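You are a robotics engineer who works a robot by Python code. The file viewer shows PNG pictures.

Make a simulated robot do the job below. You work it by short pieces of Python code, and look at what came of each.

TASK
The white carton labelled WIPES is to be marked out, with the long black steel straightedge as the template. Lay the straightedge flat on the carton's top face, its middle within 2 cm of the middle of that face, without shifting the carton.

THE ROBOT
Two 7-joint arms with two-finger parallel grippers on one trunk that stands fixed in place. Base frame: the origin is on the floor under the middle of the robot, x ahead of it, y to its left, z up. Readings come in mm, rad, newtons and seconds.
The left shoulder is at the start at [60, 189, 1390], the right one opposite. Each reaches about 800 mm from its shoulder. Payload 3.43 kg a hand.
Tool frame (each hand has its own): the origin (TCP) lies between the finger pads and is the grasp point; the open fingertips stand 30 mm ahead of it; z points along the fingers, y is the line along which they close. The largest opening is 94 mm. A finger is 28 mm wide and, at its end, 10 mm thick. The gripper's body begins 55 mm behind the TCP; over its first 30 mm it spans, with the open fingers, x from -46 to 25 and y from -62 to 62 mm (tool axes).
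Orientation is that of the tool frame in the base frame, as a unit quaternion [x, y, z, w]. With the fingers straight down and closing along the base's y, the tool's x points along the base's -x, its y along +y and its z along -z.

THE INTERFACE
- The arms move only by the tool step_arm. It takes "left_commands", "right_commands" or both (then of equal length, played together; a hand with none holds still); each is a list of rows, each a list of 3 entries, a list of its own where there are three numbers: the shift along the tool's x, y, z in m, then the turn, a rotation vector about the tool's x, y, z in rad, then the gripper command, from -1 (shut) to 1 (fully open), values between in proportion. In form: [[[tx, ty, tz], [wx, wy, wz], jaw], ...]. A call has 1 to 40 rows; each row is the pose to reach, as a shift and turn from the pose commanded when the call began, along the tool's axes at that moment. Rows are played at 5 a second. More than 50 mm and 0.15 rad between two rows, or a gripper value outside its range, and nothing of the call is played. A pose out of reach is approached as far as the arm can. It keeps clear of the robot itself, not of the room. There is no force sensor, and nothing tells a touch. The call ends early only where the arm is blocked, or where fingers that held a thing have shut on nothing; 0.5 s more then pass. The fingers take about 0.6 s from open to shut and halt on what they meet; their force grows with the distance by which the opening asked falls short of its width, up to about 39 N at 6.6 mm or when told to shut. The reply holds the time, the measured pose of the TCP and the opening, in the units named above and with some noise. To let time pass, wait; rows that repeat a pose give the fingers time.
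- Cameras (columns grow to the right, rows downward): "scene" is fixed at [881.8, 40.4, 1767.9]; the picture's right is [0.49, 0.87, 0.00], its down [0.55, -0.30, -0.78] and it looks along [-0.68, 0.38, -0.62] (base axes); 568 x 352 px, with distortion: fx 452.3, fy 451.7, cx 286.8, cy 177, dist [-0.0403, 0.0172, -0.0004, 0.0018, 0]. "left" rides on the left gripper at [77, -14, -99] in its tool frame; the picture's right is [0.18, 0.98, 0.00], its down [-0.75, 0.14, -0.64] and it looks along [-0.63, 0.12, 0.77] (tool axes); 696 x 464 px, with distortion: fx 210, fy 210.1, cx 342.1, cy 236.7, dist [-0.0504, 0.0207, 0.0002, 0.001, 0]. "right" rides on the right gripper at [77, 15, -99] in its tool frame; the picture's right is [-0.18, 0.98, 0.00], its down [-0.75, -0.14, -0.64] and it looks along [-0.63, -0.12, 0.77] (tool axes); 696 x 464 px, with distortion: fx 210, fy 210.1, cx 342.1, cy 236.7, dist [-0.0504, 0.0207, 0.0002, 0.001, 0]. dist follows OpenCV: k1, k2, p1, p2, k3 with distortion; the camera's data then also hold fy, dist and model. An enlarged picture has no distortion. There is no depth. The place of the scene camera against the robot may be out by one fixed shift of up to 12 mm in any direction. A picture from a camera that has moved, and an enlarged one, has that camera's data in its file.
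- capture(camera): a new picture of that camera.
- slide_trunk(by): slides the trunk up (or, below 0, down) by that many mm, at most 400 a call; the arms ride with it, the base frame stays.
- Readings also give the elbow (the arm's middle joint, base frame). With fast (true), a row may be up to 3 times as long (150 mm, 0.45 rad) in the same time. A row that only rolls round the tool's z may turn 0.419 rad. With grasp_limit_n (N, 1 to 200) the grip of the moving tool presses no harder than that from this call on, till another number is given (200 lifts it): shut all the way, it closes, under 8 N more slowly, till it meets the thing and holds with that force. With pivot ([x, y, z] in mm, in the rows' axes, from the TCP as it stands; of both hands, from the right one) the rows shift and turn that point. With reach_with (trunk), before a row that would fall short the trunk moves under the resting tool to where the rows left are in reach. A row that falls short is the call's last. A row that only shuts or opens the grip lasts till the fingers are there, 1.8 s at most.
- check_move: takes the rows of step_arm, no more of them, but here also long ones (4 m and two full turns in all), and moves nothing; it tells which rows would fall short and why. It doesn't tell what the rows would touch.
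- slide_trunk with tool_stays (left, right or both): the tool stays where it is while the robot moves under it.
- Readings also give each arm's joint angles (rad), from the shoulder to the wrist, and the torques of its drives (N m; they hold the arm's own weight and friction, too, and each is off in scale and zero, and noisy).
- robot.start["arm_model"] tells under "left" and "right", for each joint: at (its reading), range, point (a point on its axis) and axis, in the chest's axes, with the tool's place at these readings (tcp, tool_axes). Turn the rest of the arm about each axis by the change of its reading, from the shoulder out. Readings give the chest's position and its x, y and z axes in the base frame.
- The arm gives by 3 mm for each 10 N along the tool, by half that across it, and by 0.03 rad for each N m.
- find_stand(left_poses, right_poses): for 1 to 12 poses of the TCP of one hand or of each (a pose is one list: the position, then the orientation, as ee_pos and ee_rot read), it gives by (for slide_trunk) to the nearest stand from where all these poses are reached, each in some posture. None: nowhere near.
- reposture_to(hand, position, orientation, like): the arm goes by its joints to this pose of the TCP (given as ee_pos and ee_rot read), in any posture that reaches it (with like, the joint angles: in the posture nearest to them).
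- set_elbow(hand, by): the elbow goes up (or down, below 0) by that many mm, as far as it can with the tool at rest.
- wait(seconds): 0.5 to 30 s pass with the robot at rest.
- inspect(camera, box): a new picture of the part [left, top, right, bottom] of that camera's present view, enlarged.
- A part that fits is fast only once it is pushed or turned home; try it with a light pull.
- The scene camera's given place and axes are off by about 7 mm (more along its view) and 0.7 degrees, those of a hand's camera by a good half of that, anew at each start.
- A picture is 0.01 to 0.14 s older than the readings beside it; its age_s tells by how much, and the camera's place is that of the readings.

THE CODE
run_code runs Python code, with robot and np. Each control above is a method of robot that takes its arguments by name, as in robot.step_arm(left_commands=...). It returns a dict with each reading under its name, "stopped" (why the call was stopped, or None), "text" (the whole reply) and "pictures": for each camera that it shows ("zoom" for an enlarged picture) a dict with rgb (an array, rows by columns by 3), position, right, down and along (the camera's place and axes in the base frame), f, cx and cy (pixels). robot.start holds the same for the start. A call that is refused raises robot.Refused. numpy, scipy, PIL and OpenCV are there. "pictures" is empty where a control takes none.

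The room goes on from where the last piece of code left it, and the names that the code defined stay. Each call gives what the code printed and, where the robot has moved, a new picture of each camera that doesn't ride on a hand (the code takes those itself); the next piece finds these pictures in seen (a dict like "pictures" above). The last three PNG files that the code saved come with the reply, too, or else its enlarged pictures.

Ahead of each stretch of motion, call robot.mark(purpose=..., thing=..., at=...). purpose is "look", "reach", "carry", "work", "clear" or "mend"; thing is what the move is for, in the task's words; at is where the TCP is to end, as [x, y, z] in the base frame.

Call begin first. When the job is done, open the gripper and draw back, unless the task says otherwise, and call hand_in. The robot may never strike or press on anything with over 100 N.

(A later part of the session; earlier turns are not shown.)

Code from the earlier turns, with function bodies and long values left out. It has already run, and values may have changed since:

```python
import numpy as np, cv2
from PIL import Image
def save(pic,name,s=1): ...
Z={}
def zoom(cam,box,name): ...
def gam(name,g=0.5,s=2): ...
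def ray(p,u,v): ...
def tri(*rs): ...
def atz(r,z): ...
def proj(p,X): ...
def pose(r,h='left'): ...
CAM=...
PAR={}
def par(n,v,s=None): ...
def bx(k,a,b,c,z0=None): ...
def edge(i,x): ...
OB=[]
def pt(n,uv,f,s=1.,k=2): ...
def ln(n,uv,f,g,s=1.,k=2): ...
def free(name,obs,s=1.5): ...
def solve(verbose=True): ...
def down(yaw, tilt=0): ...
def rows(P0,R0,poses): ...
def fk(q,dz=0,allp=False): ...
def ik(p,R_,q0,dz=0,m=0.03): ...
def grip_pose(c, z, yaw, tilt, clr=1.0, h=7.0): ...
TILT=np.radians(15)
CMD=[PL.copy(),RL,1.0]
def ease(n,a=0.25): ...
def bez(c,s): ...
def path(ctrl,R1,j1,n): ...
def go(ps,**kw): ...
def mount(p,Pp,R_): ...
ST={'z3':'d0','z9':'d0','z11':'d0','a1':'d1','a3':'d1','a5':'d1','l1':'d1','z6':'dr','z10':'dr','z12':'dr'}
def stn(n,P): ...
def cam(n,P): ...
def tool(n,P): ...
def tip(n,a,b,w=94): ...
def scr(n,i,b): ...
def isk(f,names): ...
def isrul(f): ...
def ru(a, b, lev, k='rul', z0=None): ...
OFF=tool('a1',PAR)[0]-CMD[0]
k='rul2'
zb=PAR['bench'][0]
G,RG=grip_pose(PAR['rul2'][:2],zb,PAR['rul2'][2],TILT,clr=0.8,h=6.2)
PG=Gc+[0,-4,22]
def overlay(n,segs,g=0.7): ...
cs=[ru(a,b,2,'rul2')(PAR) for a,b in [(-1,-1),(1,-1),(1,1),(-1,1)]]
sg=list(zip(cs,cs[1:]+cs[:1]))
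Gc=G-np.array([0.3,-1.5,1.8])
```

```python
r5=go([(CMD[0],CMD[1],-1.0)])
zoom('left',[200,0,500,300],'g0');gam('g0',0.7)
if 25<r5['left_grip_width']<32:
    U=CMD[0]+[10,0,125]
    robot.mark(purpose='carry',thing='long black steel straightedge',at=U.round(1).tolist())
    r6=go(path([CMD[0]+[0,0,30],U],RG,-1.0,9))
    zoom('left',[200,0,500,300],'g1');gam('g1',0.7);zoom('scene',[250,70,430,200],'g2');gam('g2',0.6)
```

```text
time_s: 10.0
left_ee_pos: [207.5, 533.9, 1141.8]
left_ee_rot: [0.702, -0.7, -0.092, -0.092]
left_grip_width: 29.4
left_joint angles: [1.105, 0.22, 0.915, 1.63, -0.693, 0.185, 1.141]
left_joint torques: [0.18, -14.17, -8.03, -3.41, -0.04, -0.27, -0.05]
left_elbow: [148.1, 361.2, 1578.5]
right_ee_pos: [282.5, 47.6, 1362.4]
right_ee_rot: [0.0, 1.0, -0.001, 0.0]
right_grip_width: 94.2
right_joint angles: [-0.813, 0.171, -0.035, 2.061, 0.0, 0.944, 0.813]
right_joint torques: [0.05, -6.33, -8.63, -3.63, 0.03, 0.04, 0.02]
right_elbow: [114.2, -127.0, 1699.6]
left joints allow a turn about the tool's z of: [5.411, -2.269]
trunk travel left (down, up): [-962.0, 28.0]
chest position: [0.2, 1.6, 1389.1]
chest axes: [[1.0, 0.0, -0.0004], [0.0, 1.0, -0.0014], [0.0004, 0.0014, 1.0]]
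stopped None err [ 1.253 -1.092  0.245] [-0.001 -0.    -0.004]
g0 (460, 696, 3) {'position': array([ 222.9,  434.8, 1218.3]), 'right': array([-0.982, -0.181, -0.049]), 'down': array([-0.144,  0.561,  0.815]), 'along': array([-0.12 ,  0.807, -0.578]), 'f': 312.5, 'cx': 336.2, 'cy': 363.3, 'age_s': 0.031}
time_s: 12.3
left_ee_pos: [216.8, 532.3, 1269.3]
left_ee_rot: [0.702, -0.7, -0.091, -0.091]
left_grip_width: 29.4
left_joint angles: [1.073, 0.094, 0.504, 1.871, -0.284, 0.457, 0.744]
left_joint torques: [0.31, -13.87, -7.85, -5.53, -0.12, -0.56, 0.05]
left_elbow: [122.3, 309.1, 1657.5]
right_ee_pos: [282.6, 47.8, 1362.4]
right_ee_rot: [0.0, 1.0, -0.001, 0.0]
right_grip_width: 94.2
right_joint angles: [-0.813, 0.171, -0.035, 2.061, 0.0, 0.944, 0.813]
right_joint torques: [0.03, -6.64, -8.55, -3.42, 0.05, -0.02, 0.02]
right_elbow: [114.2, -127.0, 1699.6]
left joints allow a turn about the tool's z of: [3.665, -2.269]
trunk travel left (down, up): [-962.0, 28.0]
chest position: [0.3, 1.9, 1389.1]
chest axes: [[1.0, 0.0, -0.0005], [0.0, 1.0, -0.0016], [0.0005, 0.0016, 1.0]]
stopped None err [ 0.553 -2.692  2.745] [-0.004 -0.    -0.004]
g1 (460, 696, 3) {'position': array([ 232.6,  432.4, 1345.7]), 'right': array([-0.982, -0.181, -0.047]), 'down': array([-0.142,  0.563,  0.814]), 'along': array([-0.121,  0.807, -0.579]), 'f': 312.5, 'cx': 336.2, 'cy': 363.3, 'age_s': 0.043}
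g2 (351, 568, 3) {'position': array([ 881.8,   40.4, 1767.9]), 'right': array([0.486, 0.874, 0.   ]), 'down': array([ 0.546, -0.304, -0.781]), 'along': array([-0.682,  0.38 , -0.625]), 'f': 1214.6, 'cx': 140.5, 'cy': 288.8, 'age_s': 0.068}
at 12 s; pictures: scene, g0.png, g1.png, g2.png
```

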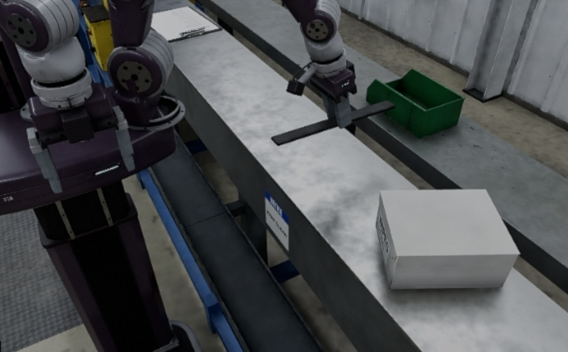

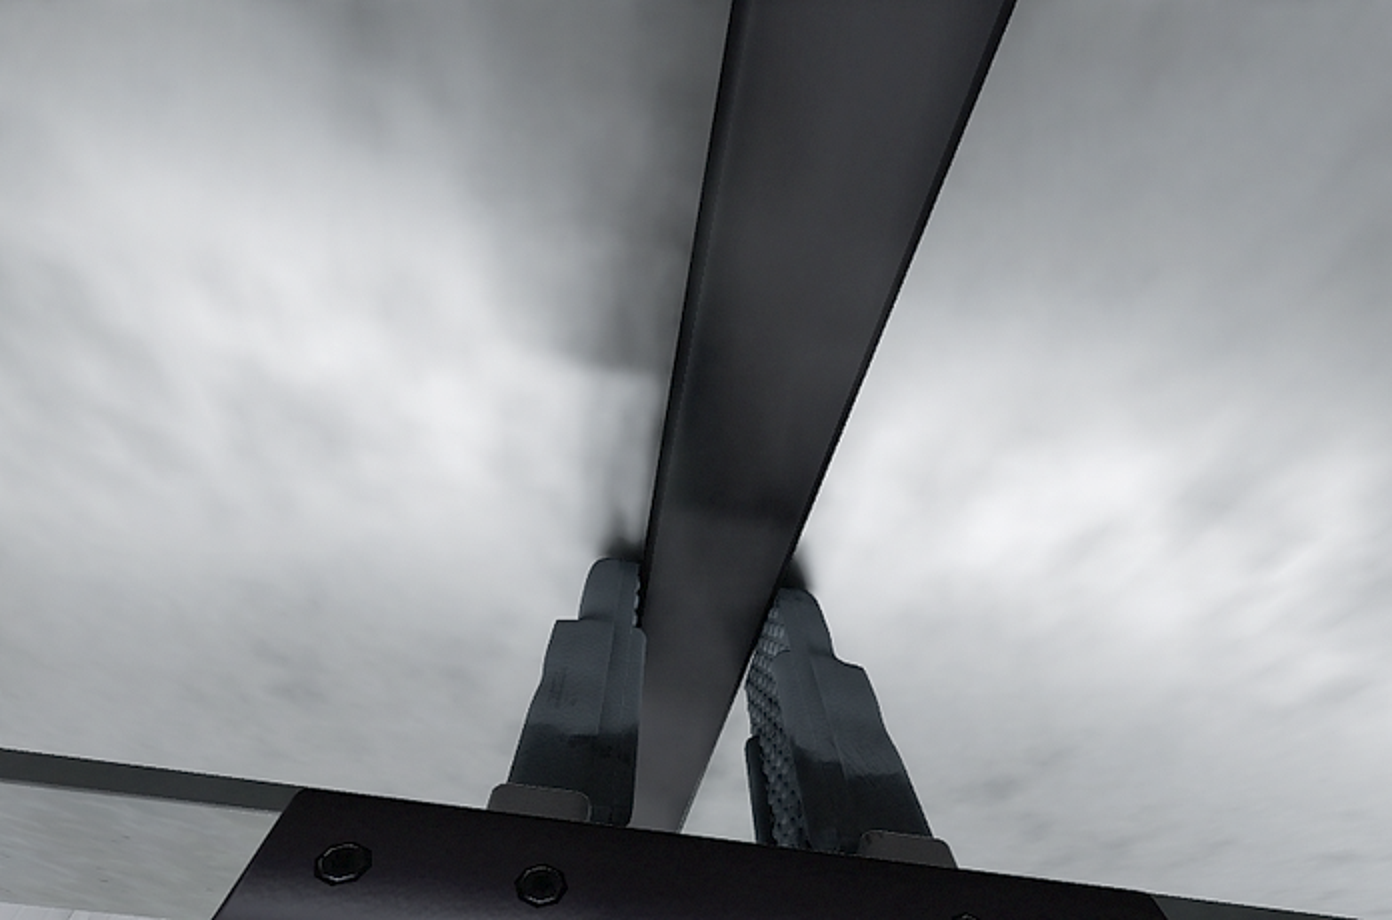

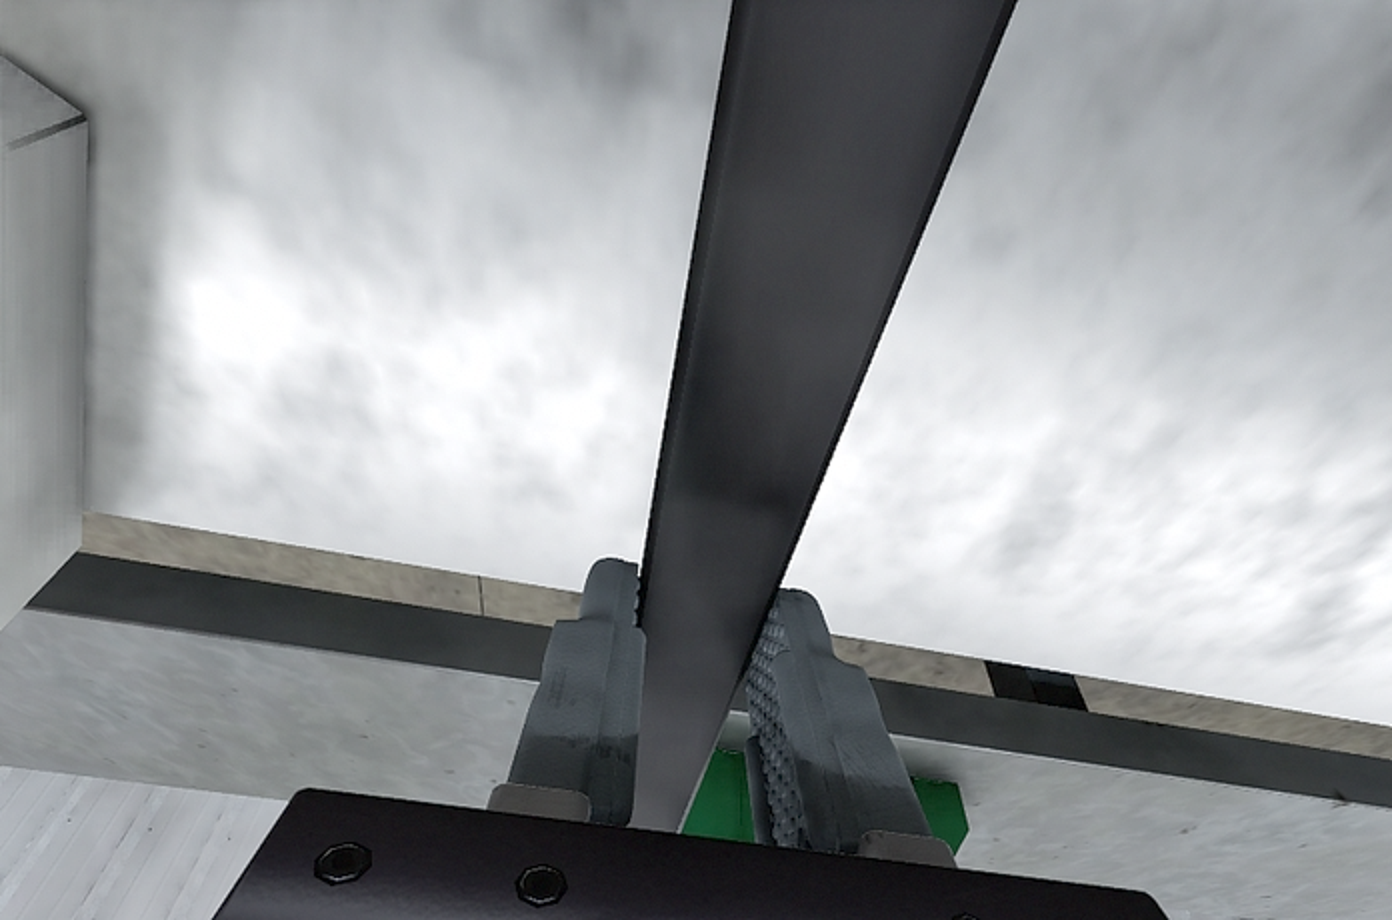

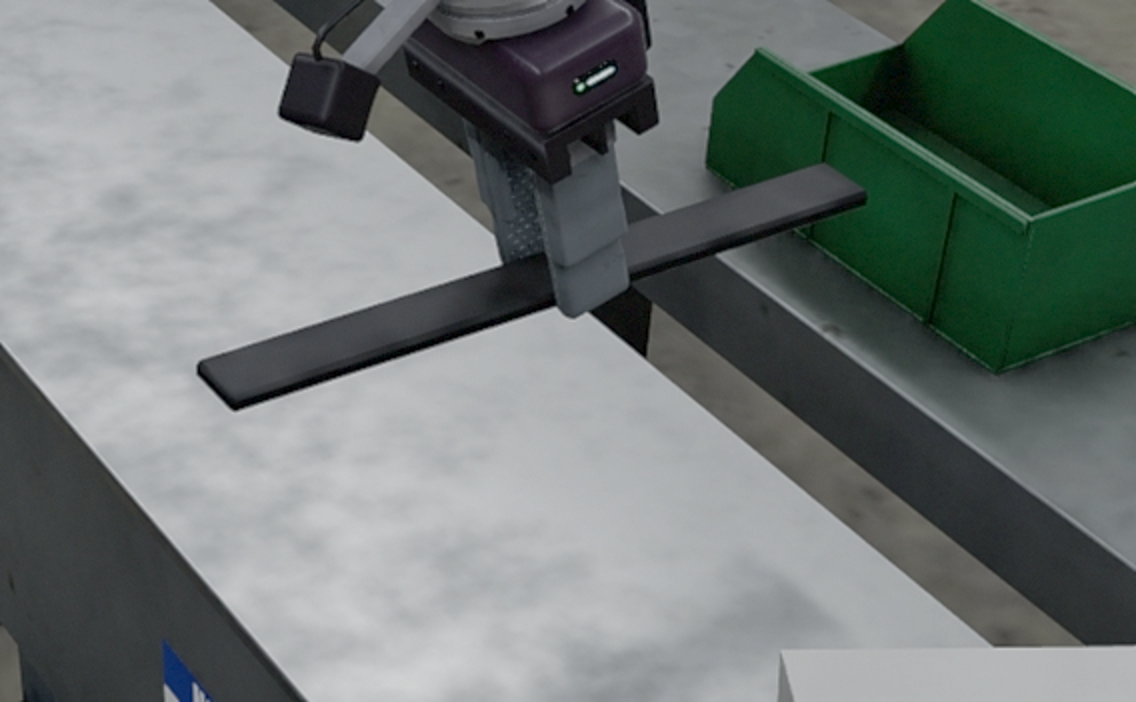

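```python
yawT=PAR['box'][2];RT=down(yawT+0.004,TILT+0.002)
T=np.array([*PAR['box'][:2],1141.8+PAR['box'][5]])
PT=T+[0,1,18]
ps=path([CMD[0]+[100,8,2],PT+[-25,0,24],PT],RT,-1.0,16)
ck=robot.check_move(left_commands=rows(CMD[0],CMD[1],ps+[(T,RT,-1)]))['text'];print(ck)
if 'every row' in ck:
    robot.mark(purpose='carry',thing='long black steel straightedge',at=T.round(1).tolist())
    r7=go(ps)
    zoom('left',[100,0,600,330],'h1');gam('h1',1.2);zoom('scene',[340,150,568,305],'h2');gam('h2',0.8);zoom('right',[520,135,696,295],'h3');gam('h3',1.2)
```

```text
every row is in reach
time_s: 16.6
left_ee_pos: [518.7, 555.4, 1250.0]
left_ee_rot: [-0.506, 0.852, 0.07, 0.114]
left_grip_width: 29.4
left_joint angles: [0.635, 0.88, 0.182, 0.967, -0.148, 0.874, 0.518]
left_joint torques: [0.41, -25.61, -10.72, -7.07, -0.04, -0.45, -0.04]
left_elbow: [283.0, 353.3, 1536.9]
right_ee_pos: [282.7, 47.2, 1361.8]
right_ee_rot: [0.0, 1.0, -0.001, -0.001]
right_grip_width: 94.2
right_joint angles: [-0.813, 0.169, -0.035, 2.063, 0.0, 0.944, 0.815]
right_joint torques: [0.15, -6.36, -8.7, -3.66, 0.05, 0.04, 0.05]
right_elbow: [115.3, -131.0, 1700.0]
left joints allow a turn about the tool's z of: [3.491, -2.443]
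trunk travel left (down, up): [-962.0, 28.0]
chest position: [2.5, 1.9, 1388.8]
chest axes: [[1.0, 0.0, -0.0016], [0.0, 1.0, -0.0017], [0.0016, 0.0017, 1.0]]
stopped None err [-2.094 -2.742  1.209] [0.006 0.001 0.002]
h1 (460, 696, 3) {'position': array([ 485.5,  461.6, 1325.2]), 'right': array([-0.948,  0.315, -0.045]), 'down': array([0.146, 0.557, 0.818]), 'along': array([ 0.283,  0.768, -0.574]), 'f': 283.7, 'cx': 338.7, 'cy': 329.9, 'age_s': 0.034}
h2 (351, 568, 3) {'position': array([ 881.8,   40.4, 1767.9]), 'right': array([0.486, 0.874, 0.   ]), 'down': array([ 0.546, -0.304, -0.781]), 'along': array([-0.682,  0.38 , -0.625]), 'f': 1009.9, 'cx': -86.3, 'cy': 60.8, 'age_s': 0.093}
h3 (460, 696, 3) {'position': array([ 206.5,   61.9, 1463.1]), 'right': array([ 0.184,  0.983, -0.002]), 'down': array([ 0.754, -0.14 ,  0.642]), 'along': array([ 0.63 , -0.119, -0.767]), 'f': 587.3, 'cx': -391.5, 'cy': 292.5, 'age_s': 0.03}
at 17 s; pictures: scene, h1.png, h2.png, h3.png
```

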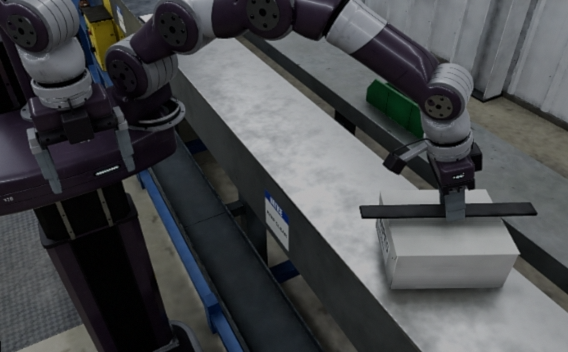

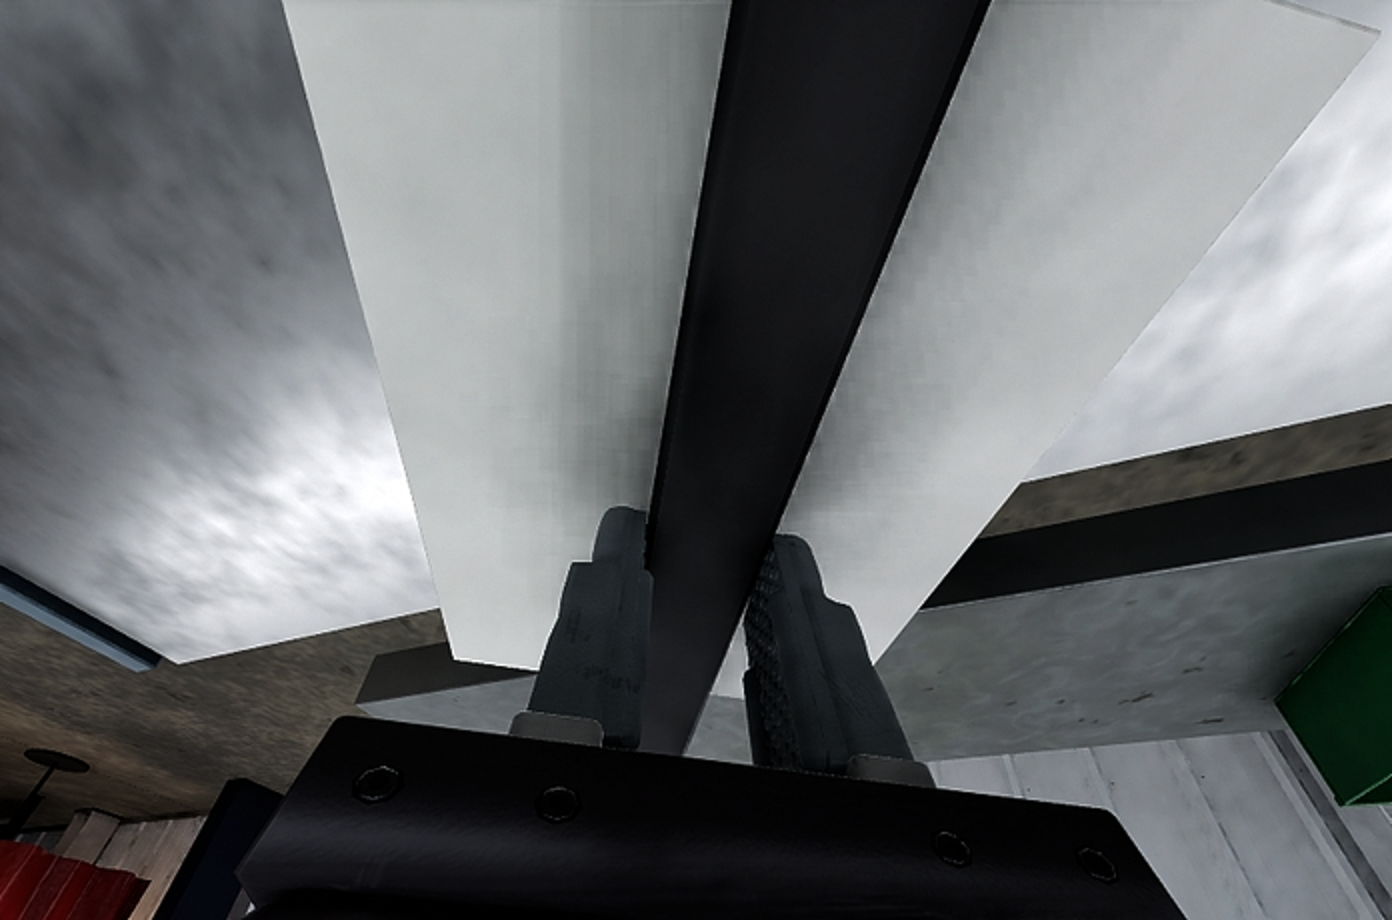

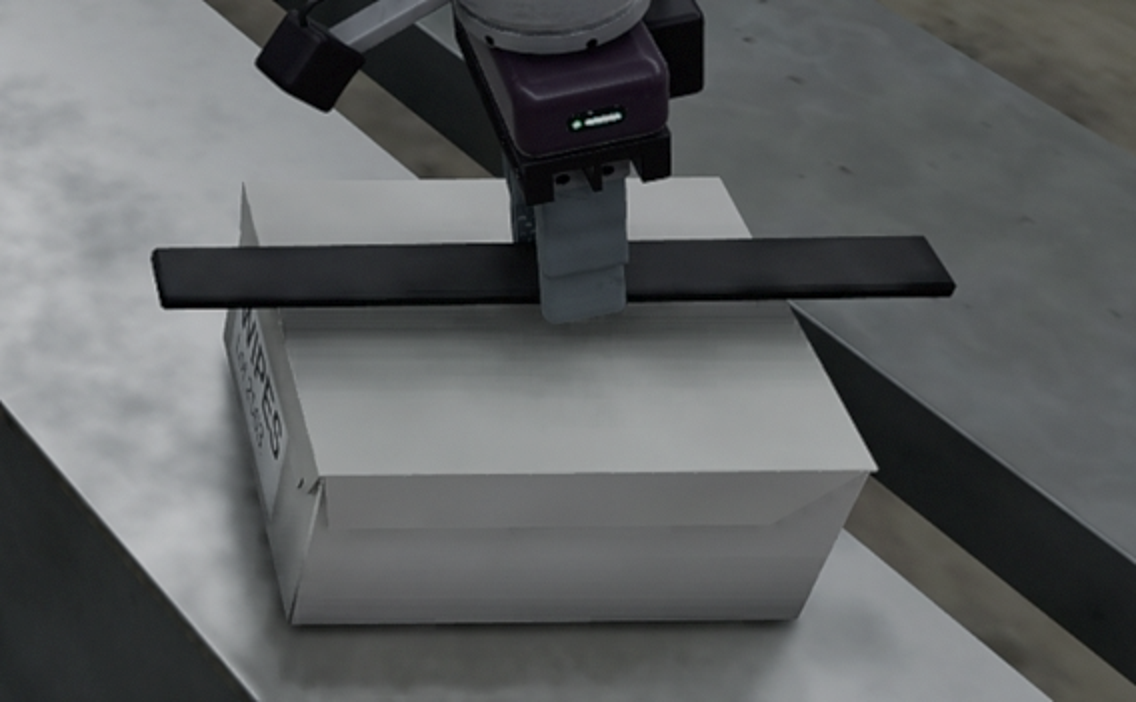

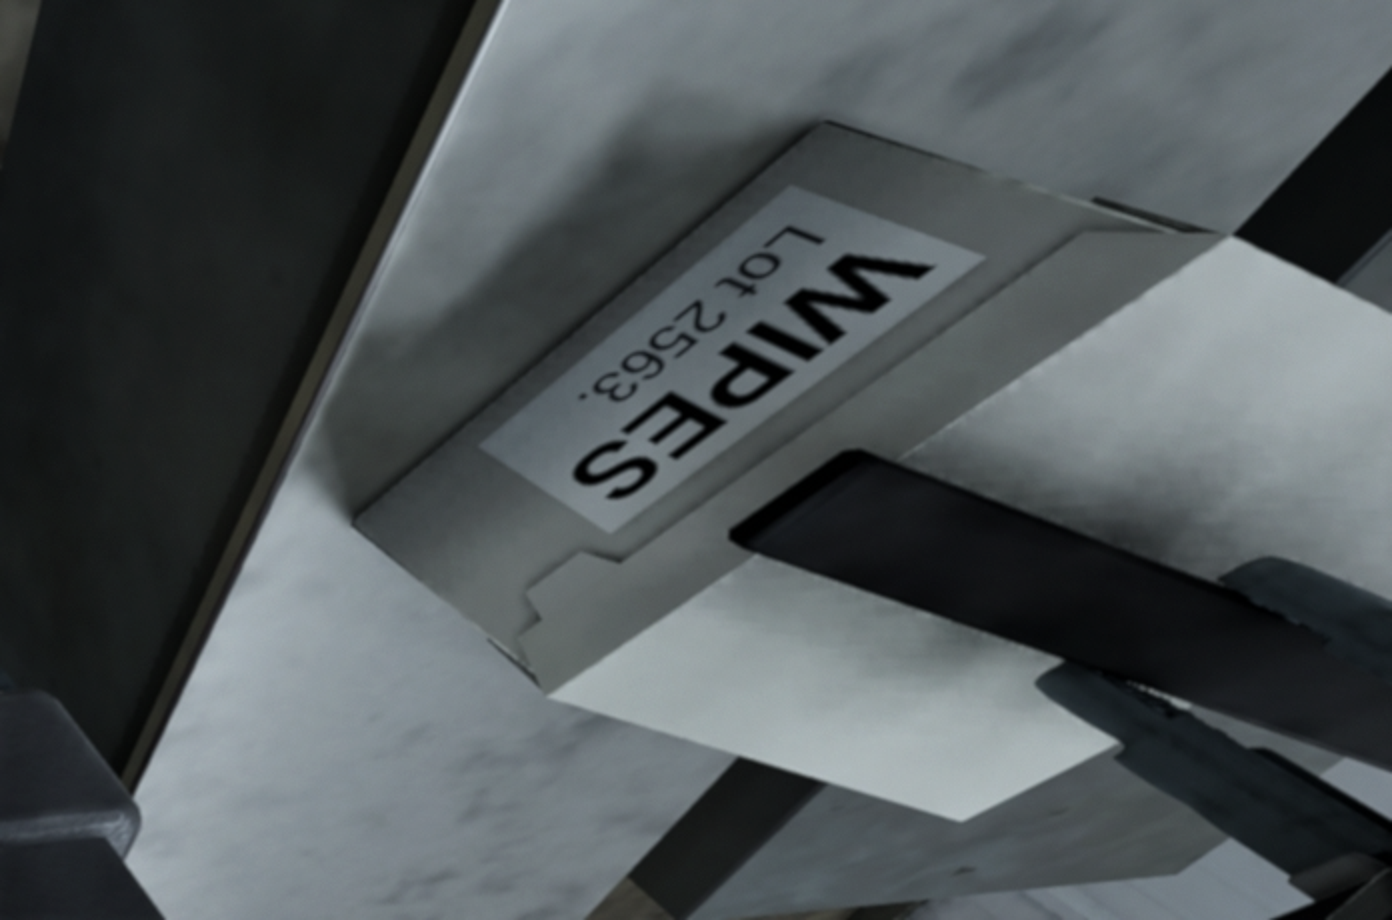

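```python
CAM.update(h1='l',h2='s',h3='r');ST.update(h1='d3',h3='dr3')
par('d3',[0]*6,[2,2,2,.003,.003,.003]);par('dr3',[0]*6,[2,2,2,.005,.005,.005]);par('rul3',[520,557,1.07,19,0,0],[50,50,.2,20,1,1])
k='rul3';z0=lambda P:P['box'][5]+P['rul3'][3]
pt('h1',(1380,32),bx('box',-1,1,1),2);pt('h1',(453,659),bx('box',1,-1,1),1)
ln('h1',(282,0),bx('box',-1,-1,1),bx('box',1,-1,1),1);ln('h1',(875,664),bx('box',-1,1,1),bx('box',1,1,1),1)
for uv in [(180,663),(1392,404)]: ln('h1',uv,edge(2,0),edge(2,300),1)
pt('h1',(1276,702),lambda P:P['b1'],1.5)
for uv,c in [((1230,234),(-1,1,1)),((548,695),(-1,-1,1)),((962,821),(1,-1,1))]: pt('h3',uv,bx('box',*c),2)
pt('h3',(791,185),lambda P:P['w1'],1.5);pt('h3',(986,257),lambda P:P['w2'],1.5)
pt('h2',(155,249),ru(-1,1,3,k,z0),1.5);pt('h2',(163,308),ru(-1,-1,0,k,z0),1.5);pt('h2',(923,236),ru(1,1,3,k,z0),1.5);pt('h2',(956,287),ru(1,-1,2,k,z0),1.5)
for uv in [(760,555),(1060,658)]: ln('h3',uv,ru(-1,-1,3,k,z0),ru(1,-1,3,k,z0),2)
for uv in [(870,452),(1218,579)]: ln('h3',uv,ru(-1,1,1,k,z0),ru(1,1,1,k,z0),2)
pt('h3',(860,450),ru(-1,1,2,k,z0),3)
solve();print(tool('h1',PAR));print('corner above top',tip('h1',1,1,30)(PAR)[2]-PAR['bench'][0]-PAR['box'][5])
```

```text
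s [-4.635  5.315 16.811 -0.01   0.007  0.006] +- [2.781 1.944 2.429 0.002 0.003 0.002]
l [-4.586  1.577  1.392  0.008 -0.009  0.003] +- [0.355 0.469 0.825 0.002 0.002 0.002]
r [ 4.129 -3.474 -1.478  0.002  0.     0.005] +- [0.349 0.498 0.855 0.002 0.002 0.002]
bench [1110.055  401.952  658.593    0.001] +- [0.905 0.823 1.048 0.003]
rul [168.563 490.309   1.573 297.112  30.073   7.873] +- [0.361 0.679 0.003 0.917 0.233 0.525]
box [520.219 556.447   1.068 199.714 159.197  89.202] +- [1.029 1.127 0.003 0.935 0.677 0.68 ]
tip [13.592 47.996 29.951] +- [0.176 0.217 0.491]
scr [ 23.008  40.328  22.11  -63.227] +- [0.694 0.574 0.343 0.793]
d0 [ 0.11  -0.693  1.15  -0.001 -0.    -0.002] +- [0.674 0.742 0.695 0.002 0.002 0.002]
d1 [-0.     0.    -0.     0.     0.001 -0.001] +- [0.01  0.01  0.01  0.002 0.002 0.002]
dr [ 0.601  0.055  0.073  0.001  0.    -0.   ] +- [0.906 0.865 0.793 0.002 0.002 0.002]
ch [2.051] +- [0.208]
d2 [-0.287 -0.382  0.672  0.    -0.     0.001] +- [0.676 0.695 0.684 0.003 0.003 0.003]
rul2 [206.617 534.575   1.579   0.     -0.      0.   ] +- [0.675 0.872 0.004 1.    1.    1.   ]
d3 [-1.22   0.911 -0.186 -0.001  0.002  0.005] +- [1.155 1.036 0.82  0.003 0.003 0.003]
dr3 [ 0.357  0.709  0.169 -0.001  0.     0.   ] +- [1.597 1.707 1.642 0.003 0.003 0.003]
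rul3 [519.516 557.049   1.078  17.337   0.      0.   ] +- [1.116 1.408 0.005 1.057 1.    1.   ]
cost 168.39188879374805 326
p z13 [605. 653.] [7.026 2.06 ]
p h1 [1276.  702.] [ 22.069 -34.768]
(array([ 519.032,  557.706, 1249.05 ]), array([[-0.461, -0.879,  0.12 ],
       [-0.848,  0.477,  0.231],
       [-0.26 ,  0.004, -0.966]]))
corner above top 17.40294250431657
at 17 s; pictures: none, as the robot has not moved
```

```python
OB[:]=[o for o in OB if not(o[1]=='h1' and o[2][0]==638)]
solve()
gap=PAR['rul3'][3];d=PAR['box'][:2]-PAR['rul3'][:2];print(gap,d)
assert 15<gap<21 and np.abs(d).max()<5
Tc=CMD[0]+[d[0]*.5,d[1]*.5,-(gap+0.7)]
robot.mark(purpose='carry',thing='long black steel straightedge',at=Tc.round(1).tolist())
r8=go(path([Tc,Tc],RT,-1.0,6)[:-1]+[(Tc,RT,-1.0)])
zoom('left',[100,0,600,330],'i1');gam('i1',1.2);zoom('scene',[340,150,568,305],'i2');gam('i2',0.8);zoom('right',[590,190,696,270],'i3');gam('i3',1.0)
```

```text
s [-1.036  7.101 15.84  -0.009  0.003  0.007] +- [2.749 1.941 2.417 0.002 0.003 0.002]
l [-4.172  1.611  1.263  0.008 -0.012  0.003] +- [0.355 0.468 0.819 0.002 0.002 0.002]
r [ 4.026 -3.369 -1.504  0.002 -0.     0.005] +- [0.348 0.497 0.849 0.002 0.002 0.002]
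bench [1110.142  401.728  658.272    0.   ] +- [0.899 0.811 1.039 0.003]
rul [168.47  489.981   1.571 296.716  30.035   7.954] +- [0.361 0.675 0.003 0.911 0.232 0.52 ]
box [521.198 556.396   1.066 199.201 159.146  88.92 ] +- [1.02  1.126 0.003 0.921 0.675 0.677]
tip [13.615 48.017 29.927] +- [0.176 0.215 0.492]
scr [ 23.506  39.97   21.91  -63.614] +- [0.699 0.575 0.343 0.795]
d0 [-0.021 -0.421  1.293 -0.001 -0.    -0.002] +- [0.673 0.723 0.704 0.002 0.002 0.002]
d1 [-0.     0.    -0.    -0.     0.002 -0.   ] +- [0.01  0.01  0.01  0.002 0.002 0.002]
dr [ 0.888  0.157 -0.095  0.001  0.    -0.001] +- [0.952 0.866 0.792 0.002 0.002 0.002]
ch [2.039] +- [0.208]
d2 [-0.289 -0.525  0.766 -0.     0.     0.001] +- [0.678 0.704 0.69  0.003 0.003 0.003]
rul2 [206.584 534.214   1.577  -0.      0.      0.   ] +- [0.674 0.871 0.004 1.    1.    1.   ]
d3 [-0.859  0.966 -0.549 -0.    -0.001  0.   ] +- [1.124 1.032 0.816 0.003 0.002 0.002]
dr3 [ 0.493  0.862  0.223 -0.002  0.001  0.   ] +- [1.605 1.72  1.644 0.003 0.003 0.003]
rul3 [520.324 556.991   1.077  17.211   0.      0.   ] +- [1.107 1.404 0.005 1.056 1.    1.   ]
cost 42.82407397482752 324
17.21086992384557 [ 0.874 -0.595]
time_s: 17.9
left_ee_pos: [519.9, 556.1, 1231.6]
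left_ee_rot: [-0.506, 0.853, 0.066, 0.113]
left_grip_width: 29.4
left_joint angles: [0.634, 0.909, 0.192, 0.956, -0.15, 0.848, 0.524]
left_joint torques: [-0.43, -23.16, -9.23, -5.76, -0.06, -0.47, 0.03]
left_elbow: [290.4, 357.8, 1528.8]
right_ee_pos: [282.4, 47.2, 1361.8]
right_ee_rot: [0.0, 1.0, -0.001, 0.0]
right_grip_width: 94.2
right_joint angles: [-0.813, 0.169, -0.035, 2.063, 0.0, 0.944, 0.815]
right_joint torques: [0.4, -5.89, -8.55, -3.9, 0.03, 0.04, 0.0]
right_elbow: [115.8, -128.3, 1698.8]
left joints allow a turn about the tool's z of: [3.491, -2.443]
trunk travel left (down, up): [-962.0, 28.0]
chest position: [0.8, 1.0, 1390.0]
chest axes: [[1.0, 0.0, -0.0012], [-0.0001, 1.0, -0.0017], [0.0012, 0.0017, 1.0]]
stopped None err [-1.331 -1.744  0.72 ] [-0.002 -0.001  0.   ]
i1 (460, 696, 3) {'position': array([ 485.3,  462.5, 1308.7]), 'right': array([-0.948,  0.314, -0.048]), 'down': array([0.144, 0.559, 0.816]), 'along': array([ 0.283,  0.767, -0.576]), 'f': 283.7, 'cx': 338.7, 'cy': 329.9, 'age_s': 0.032}
i2 (351, 568, 3) {'position': array([ 881.8,   40.4, 1767.9]), 'right': array([0.486, 0.874, 0.   ]), 'down': array([ 0.546, -0.304, -0.781]), 'along': array([-0.682,  0.38 , -0.625]), 'f': 1009.9, 'cx': -86.3, 'cy': 60.8, 'age_s': 0.123}
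i3 (460, 696, 3) {'position': array([ 206.1,   61.9, 1463.1]), 'right': array([ 0.184,  0.983, -0.002]), 'down': array([ 0.754, -0.14 ,  0.642]), 'along': array([ 0.631, -0.119, -0.767]), 'f': 1175.9, 'cx': -1334.6, 'cy': 268.7, 'age_s': 0.027}
at 18 s; pictures: scene, i1.png, i2.png, i3.png
```

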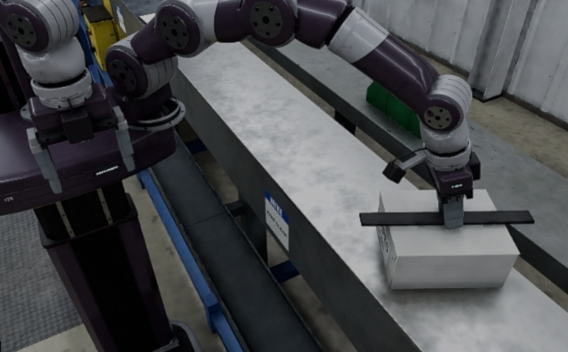

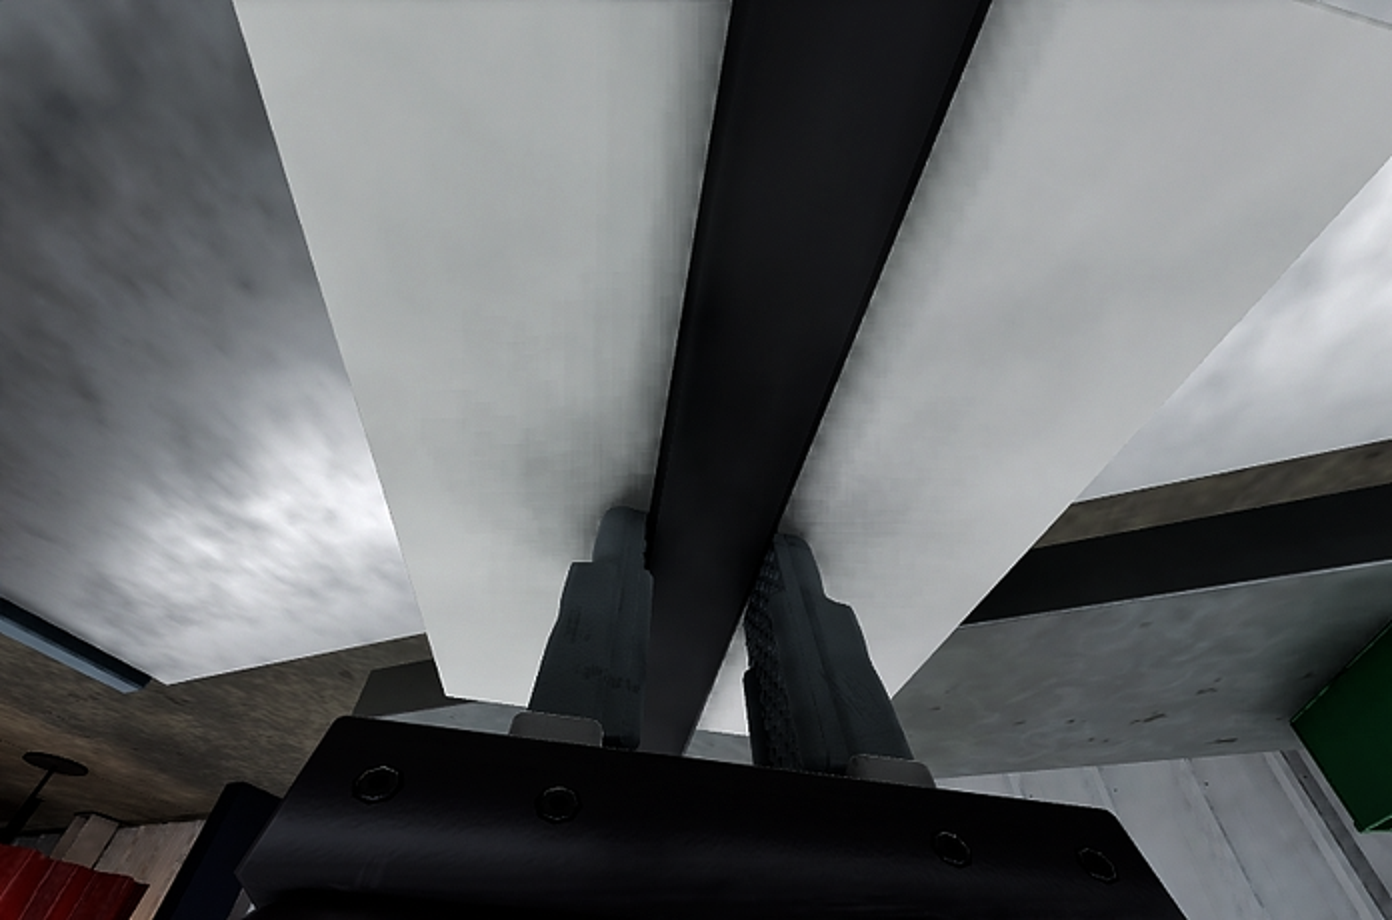

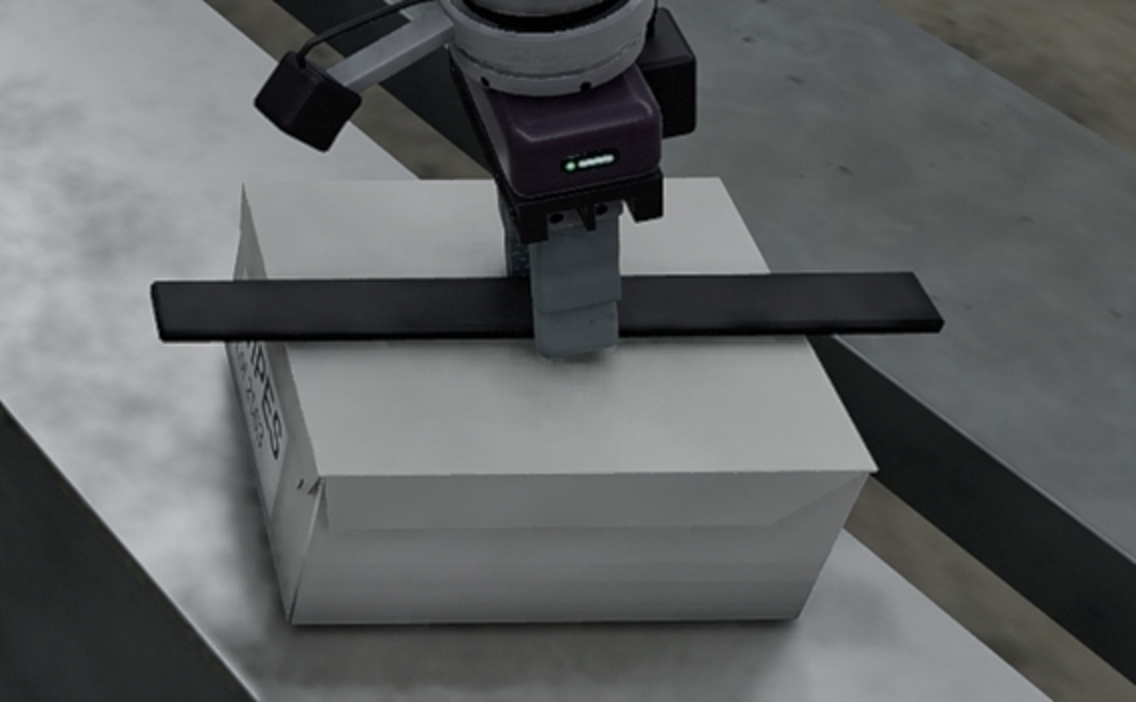

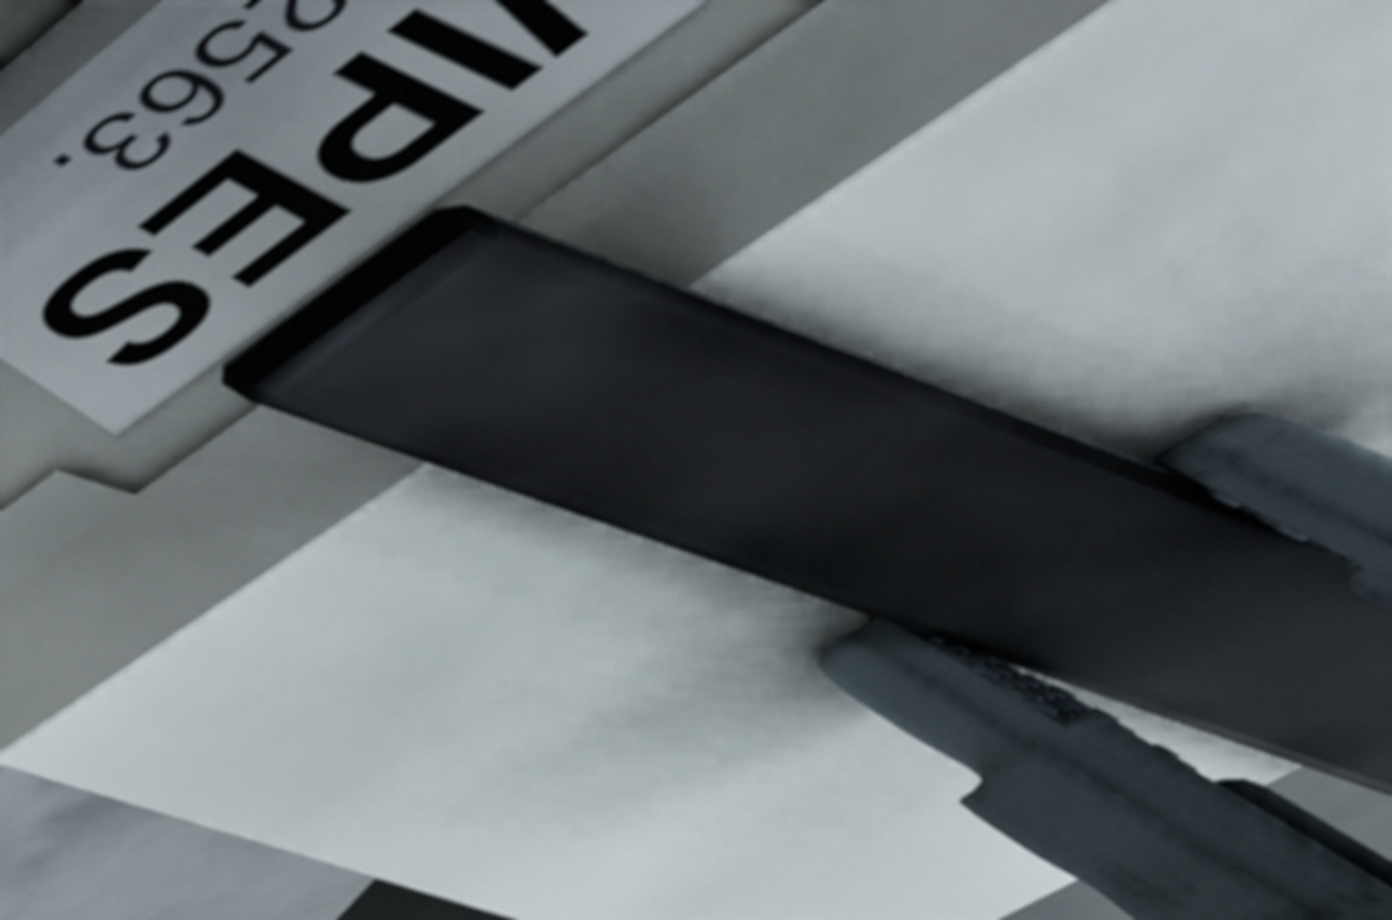

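```python
u=np.array([np.cos(yawT),np.sin(yawT),0]);P0=CMD[0].copy()
E=P0+[-105,-105,125]
j=CMD[2];CMD[2]=0.1
ps=[(P0,RT,0.1)]+path([P0+[0,0,45]-8*u,P0+[0,0,90]-60*u,E],RT,0.1,10);CMD[2]=j
ck=robot.check_move(left_commands=rows(CMD[0],CMD[1],ps))['text'];print(ck)
if 'every row' in ck:
    robot.mark(purpose='clear',thing='long black steel straightedge',at=E.round(1).tolist())
    r9=go(ps)
    zoom('left',[100,0,600,330],'j1');gam('j1',1.2);zoom('scene',[340,150,568,305],'j2');gam('j2',0.8);zoom('right',[520,135,696,295],'j3');gam('j3',1.0)
```

```text
every row is in reach
time_s: 20.9
left_ee_pos: [416.8, 452.3, 1359.5]
left_ee_rot: [-0.506, 0.853, 0.066, 0.112]
left_grip_width: 51.6
left_joint angles: [0.579, 0.202, 0.326, 1.574, -0.171, 0.812, 0.595]
left_joint torques: [-0.15, -14.58, -8.39, -6.29, -0.06, -0.29, -0.01]
left_elbow: [177.3, 268.7, 1665.8]
right_ee_pos: [284.4, 46.9, 1362.7]
right_ee_rot: [0.0, 1.0, -0.001, -0.001]
right_grip_width: 94.2
right_joint angles: [-0.813, 0.175, -0.035, 2.058, 0.0, 0.946, 0.813]
right_joint torques: [-0.01, -6.23, -8.54, -3.39, 0.03, 0.06, 0.06]
right_elbow: [117.9, -129.6, 1698.9]
left joints allow a turn about the tool's z of: [3.491, -2.269]
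trunk travel left (down, up): [-962.0, 28.0]
chest position: [1.5, 1.9, 1389.5]
chest axes: [[1.0, 0.0, -0.001], [0.0, 1.0, -0.0012], [0.001, 0.0012, 1.0]]
stopped None err [ 0.569 -0.544  3.62 ] [-0.003  0.001  0.   ]
j1 (460, 696, 3) {'position': array([ 381.5,  357.4, 1433.6]), 'right': array([-0.948,  0.314, -0.047]), 'down': array([0.145, 0.56 , 0.815]), 'along': array([ 0.282,  0.766, -0.577]), 'f': 283.7, 'cx': 338.7, 'cy': 329.9, 'age_s': 0.042}
j2 (351, 568, 3) {'position': array([ 881.8,   40.4, 1767.9]), 'right': array([0.486, 0.874, 0.   ]), 'down': array([ 0.546, -0.304, -0.781]), 'along': array([-0.682,  0.38 , -0.625]), 'f': 1009.9, 'cx': -86.3, 'cy': 60.8, 'age_s': 0.101}
j3 (460, 696, 3) {'position': array([ 207. ,   62.1, 1463.2]), 'right': array([ 0.184,  0.983, -0.002]), 'down': array([ 0.754, -0.14 ,  0.642]), 'along': array([ 0.63 , -0.12 , -0.767]), 'f': 587.3, 'cx': -391.5, 'cy': 292.5, 'age_s': 0.038}
at 21 s; pictures: scene, j1.png, j2.png, j3.png
```

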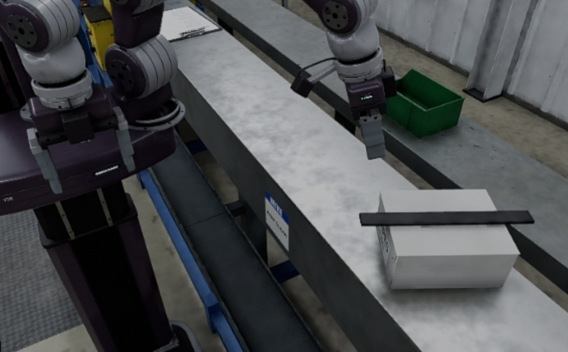

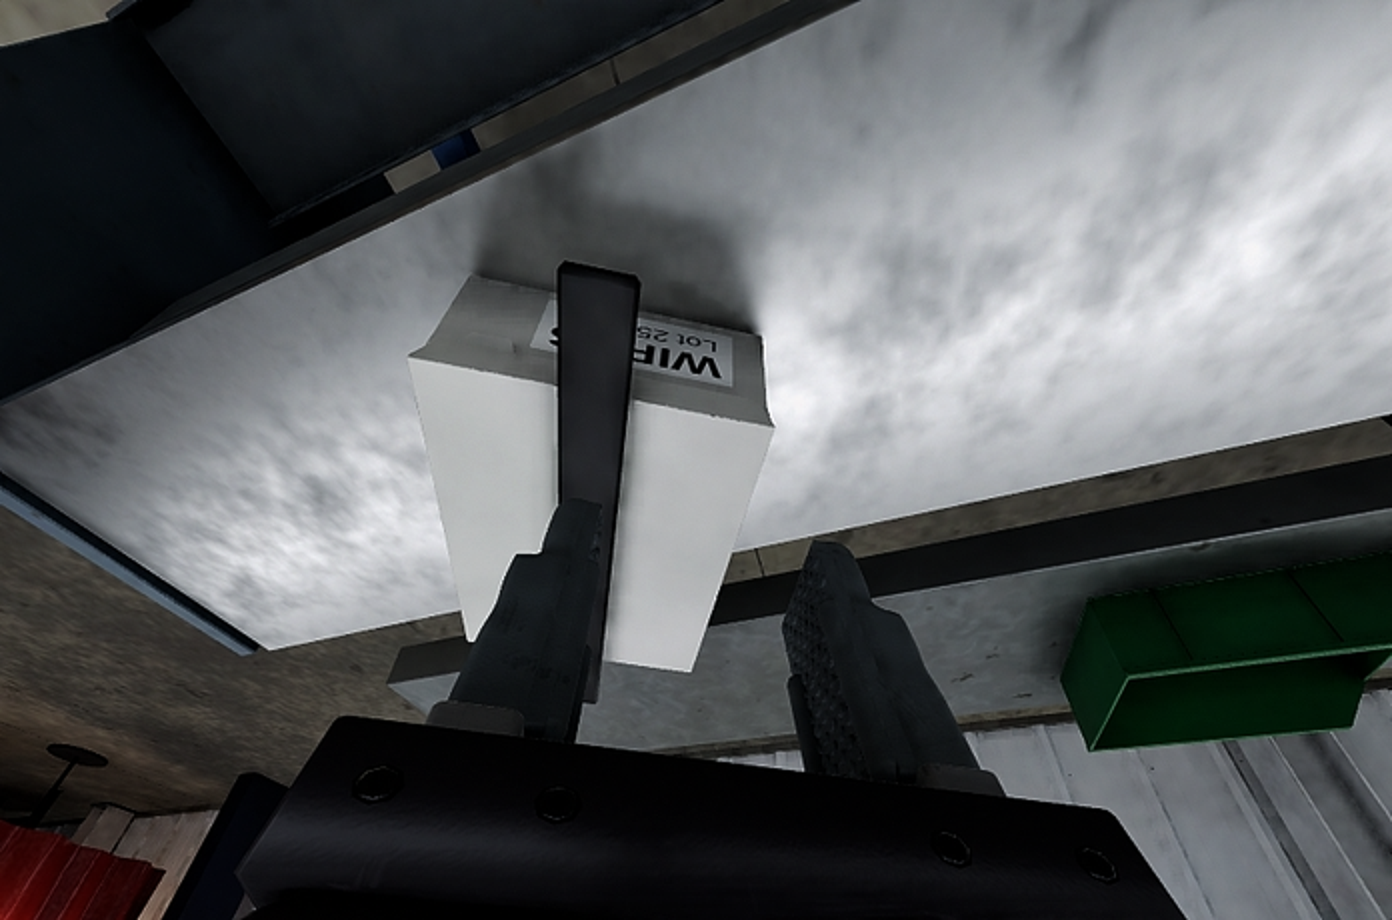

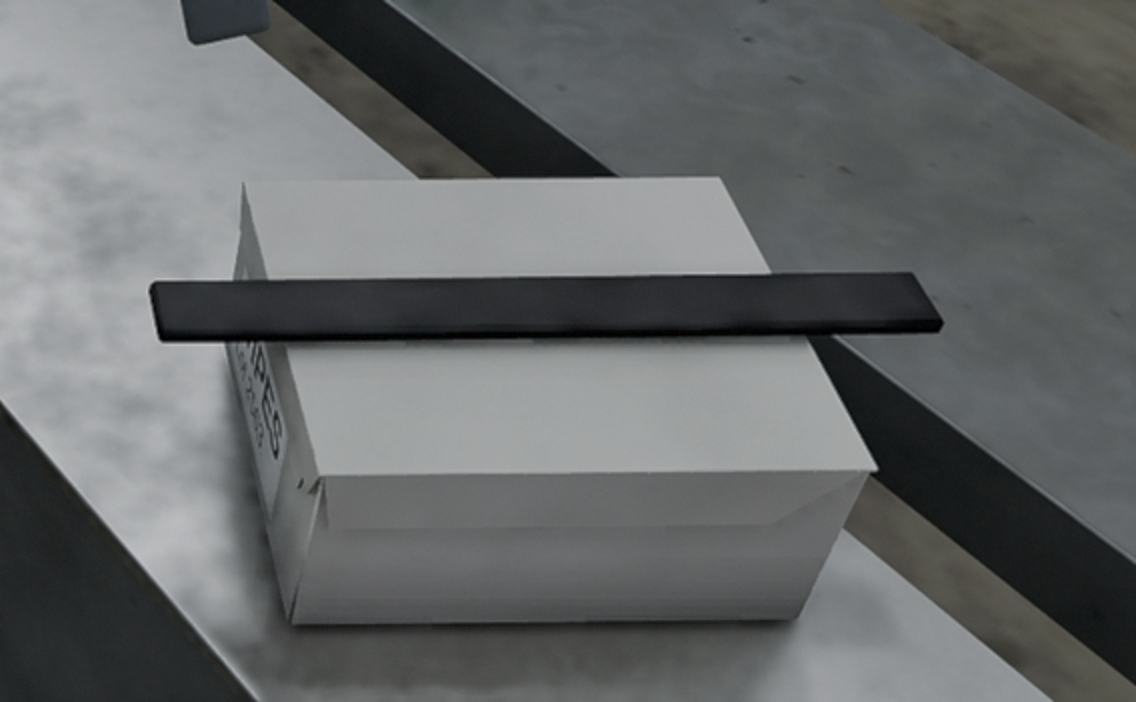

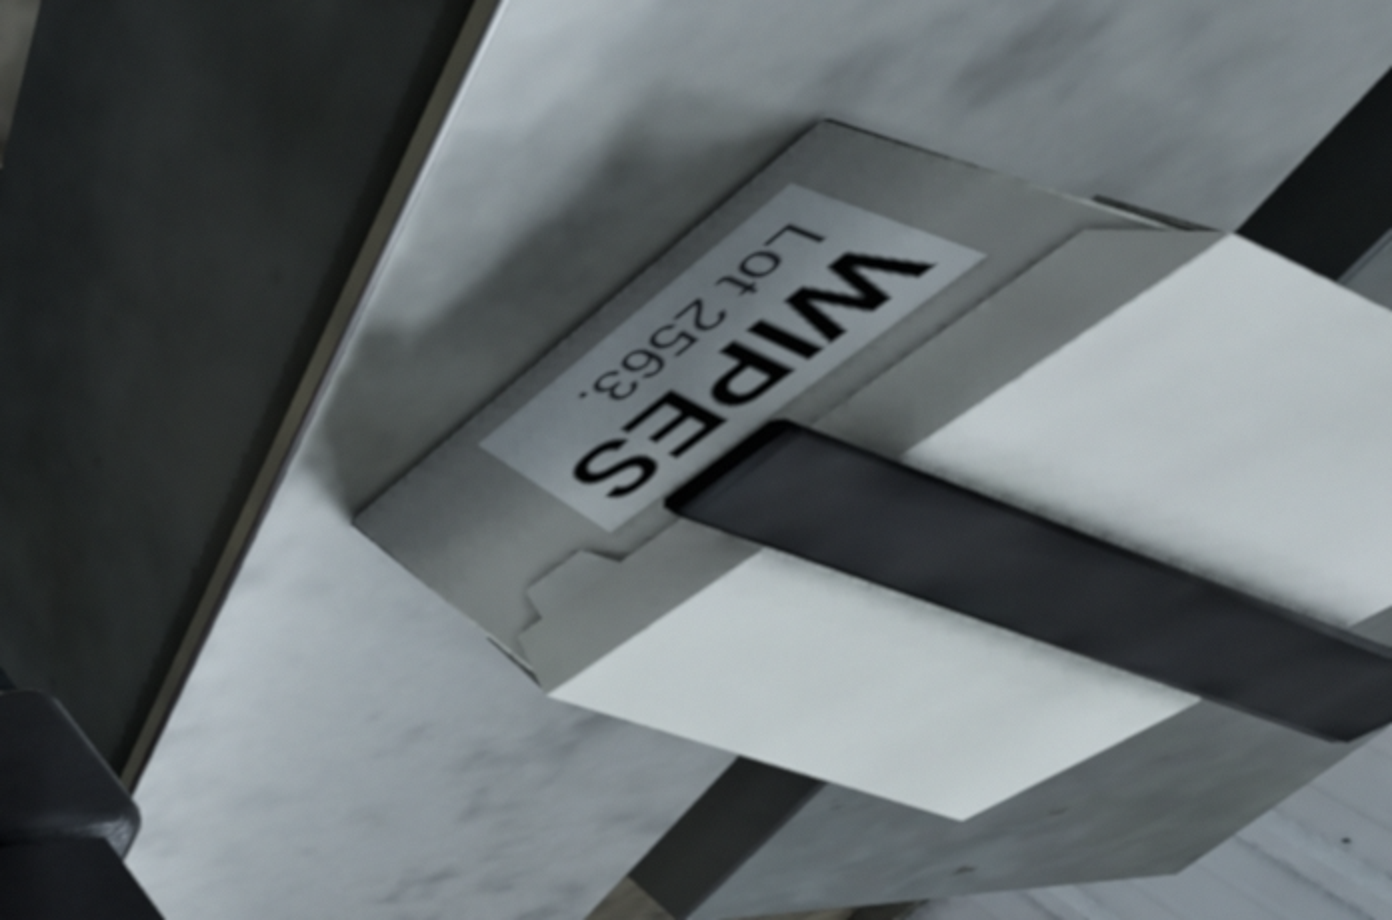

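```python
CAM['j2']='s';C=cam('j2',PAR);zt=PAR['bench'][0]+PAR['box'][5]
bc=np.array([atz(ray(C,u/2,v/2),zt) for u,v in [(243,182),(319,475),(877,469),(720,177)]])
b0=np.array([atz(ray(cam('z2',PAR),*q),zt) for q in [(93.5,42),(139,216),(472,212.5),(378.5,38.5)]])
rc=np.array([atz(ray(C,u/2,v/2),zt+h) for u,v,h in [(154,282,8),(161,342,0),(912,272,8),(943,323,6)]])
print('carton shift',bc-b0,'\nmiddle offset',rc.mean(0)[:2]-bc.mean(0)[:2])
```

```text
carton shift [[-0.6  0.5  0. ]
 [ 0.1  0.   0. ]
 [ 0.   0.   0. ]
 [-0.3  0.1  0. ]] 
middle offset [1.   1.15]
at 21 s; pictures: none, as the robot has not moved
```

Request:
hand_in()

```text
Handed in.
```

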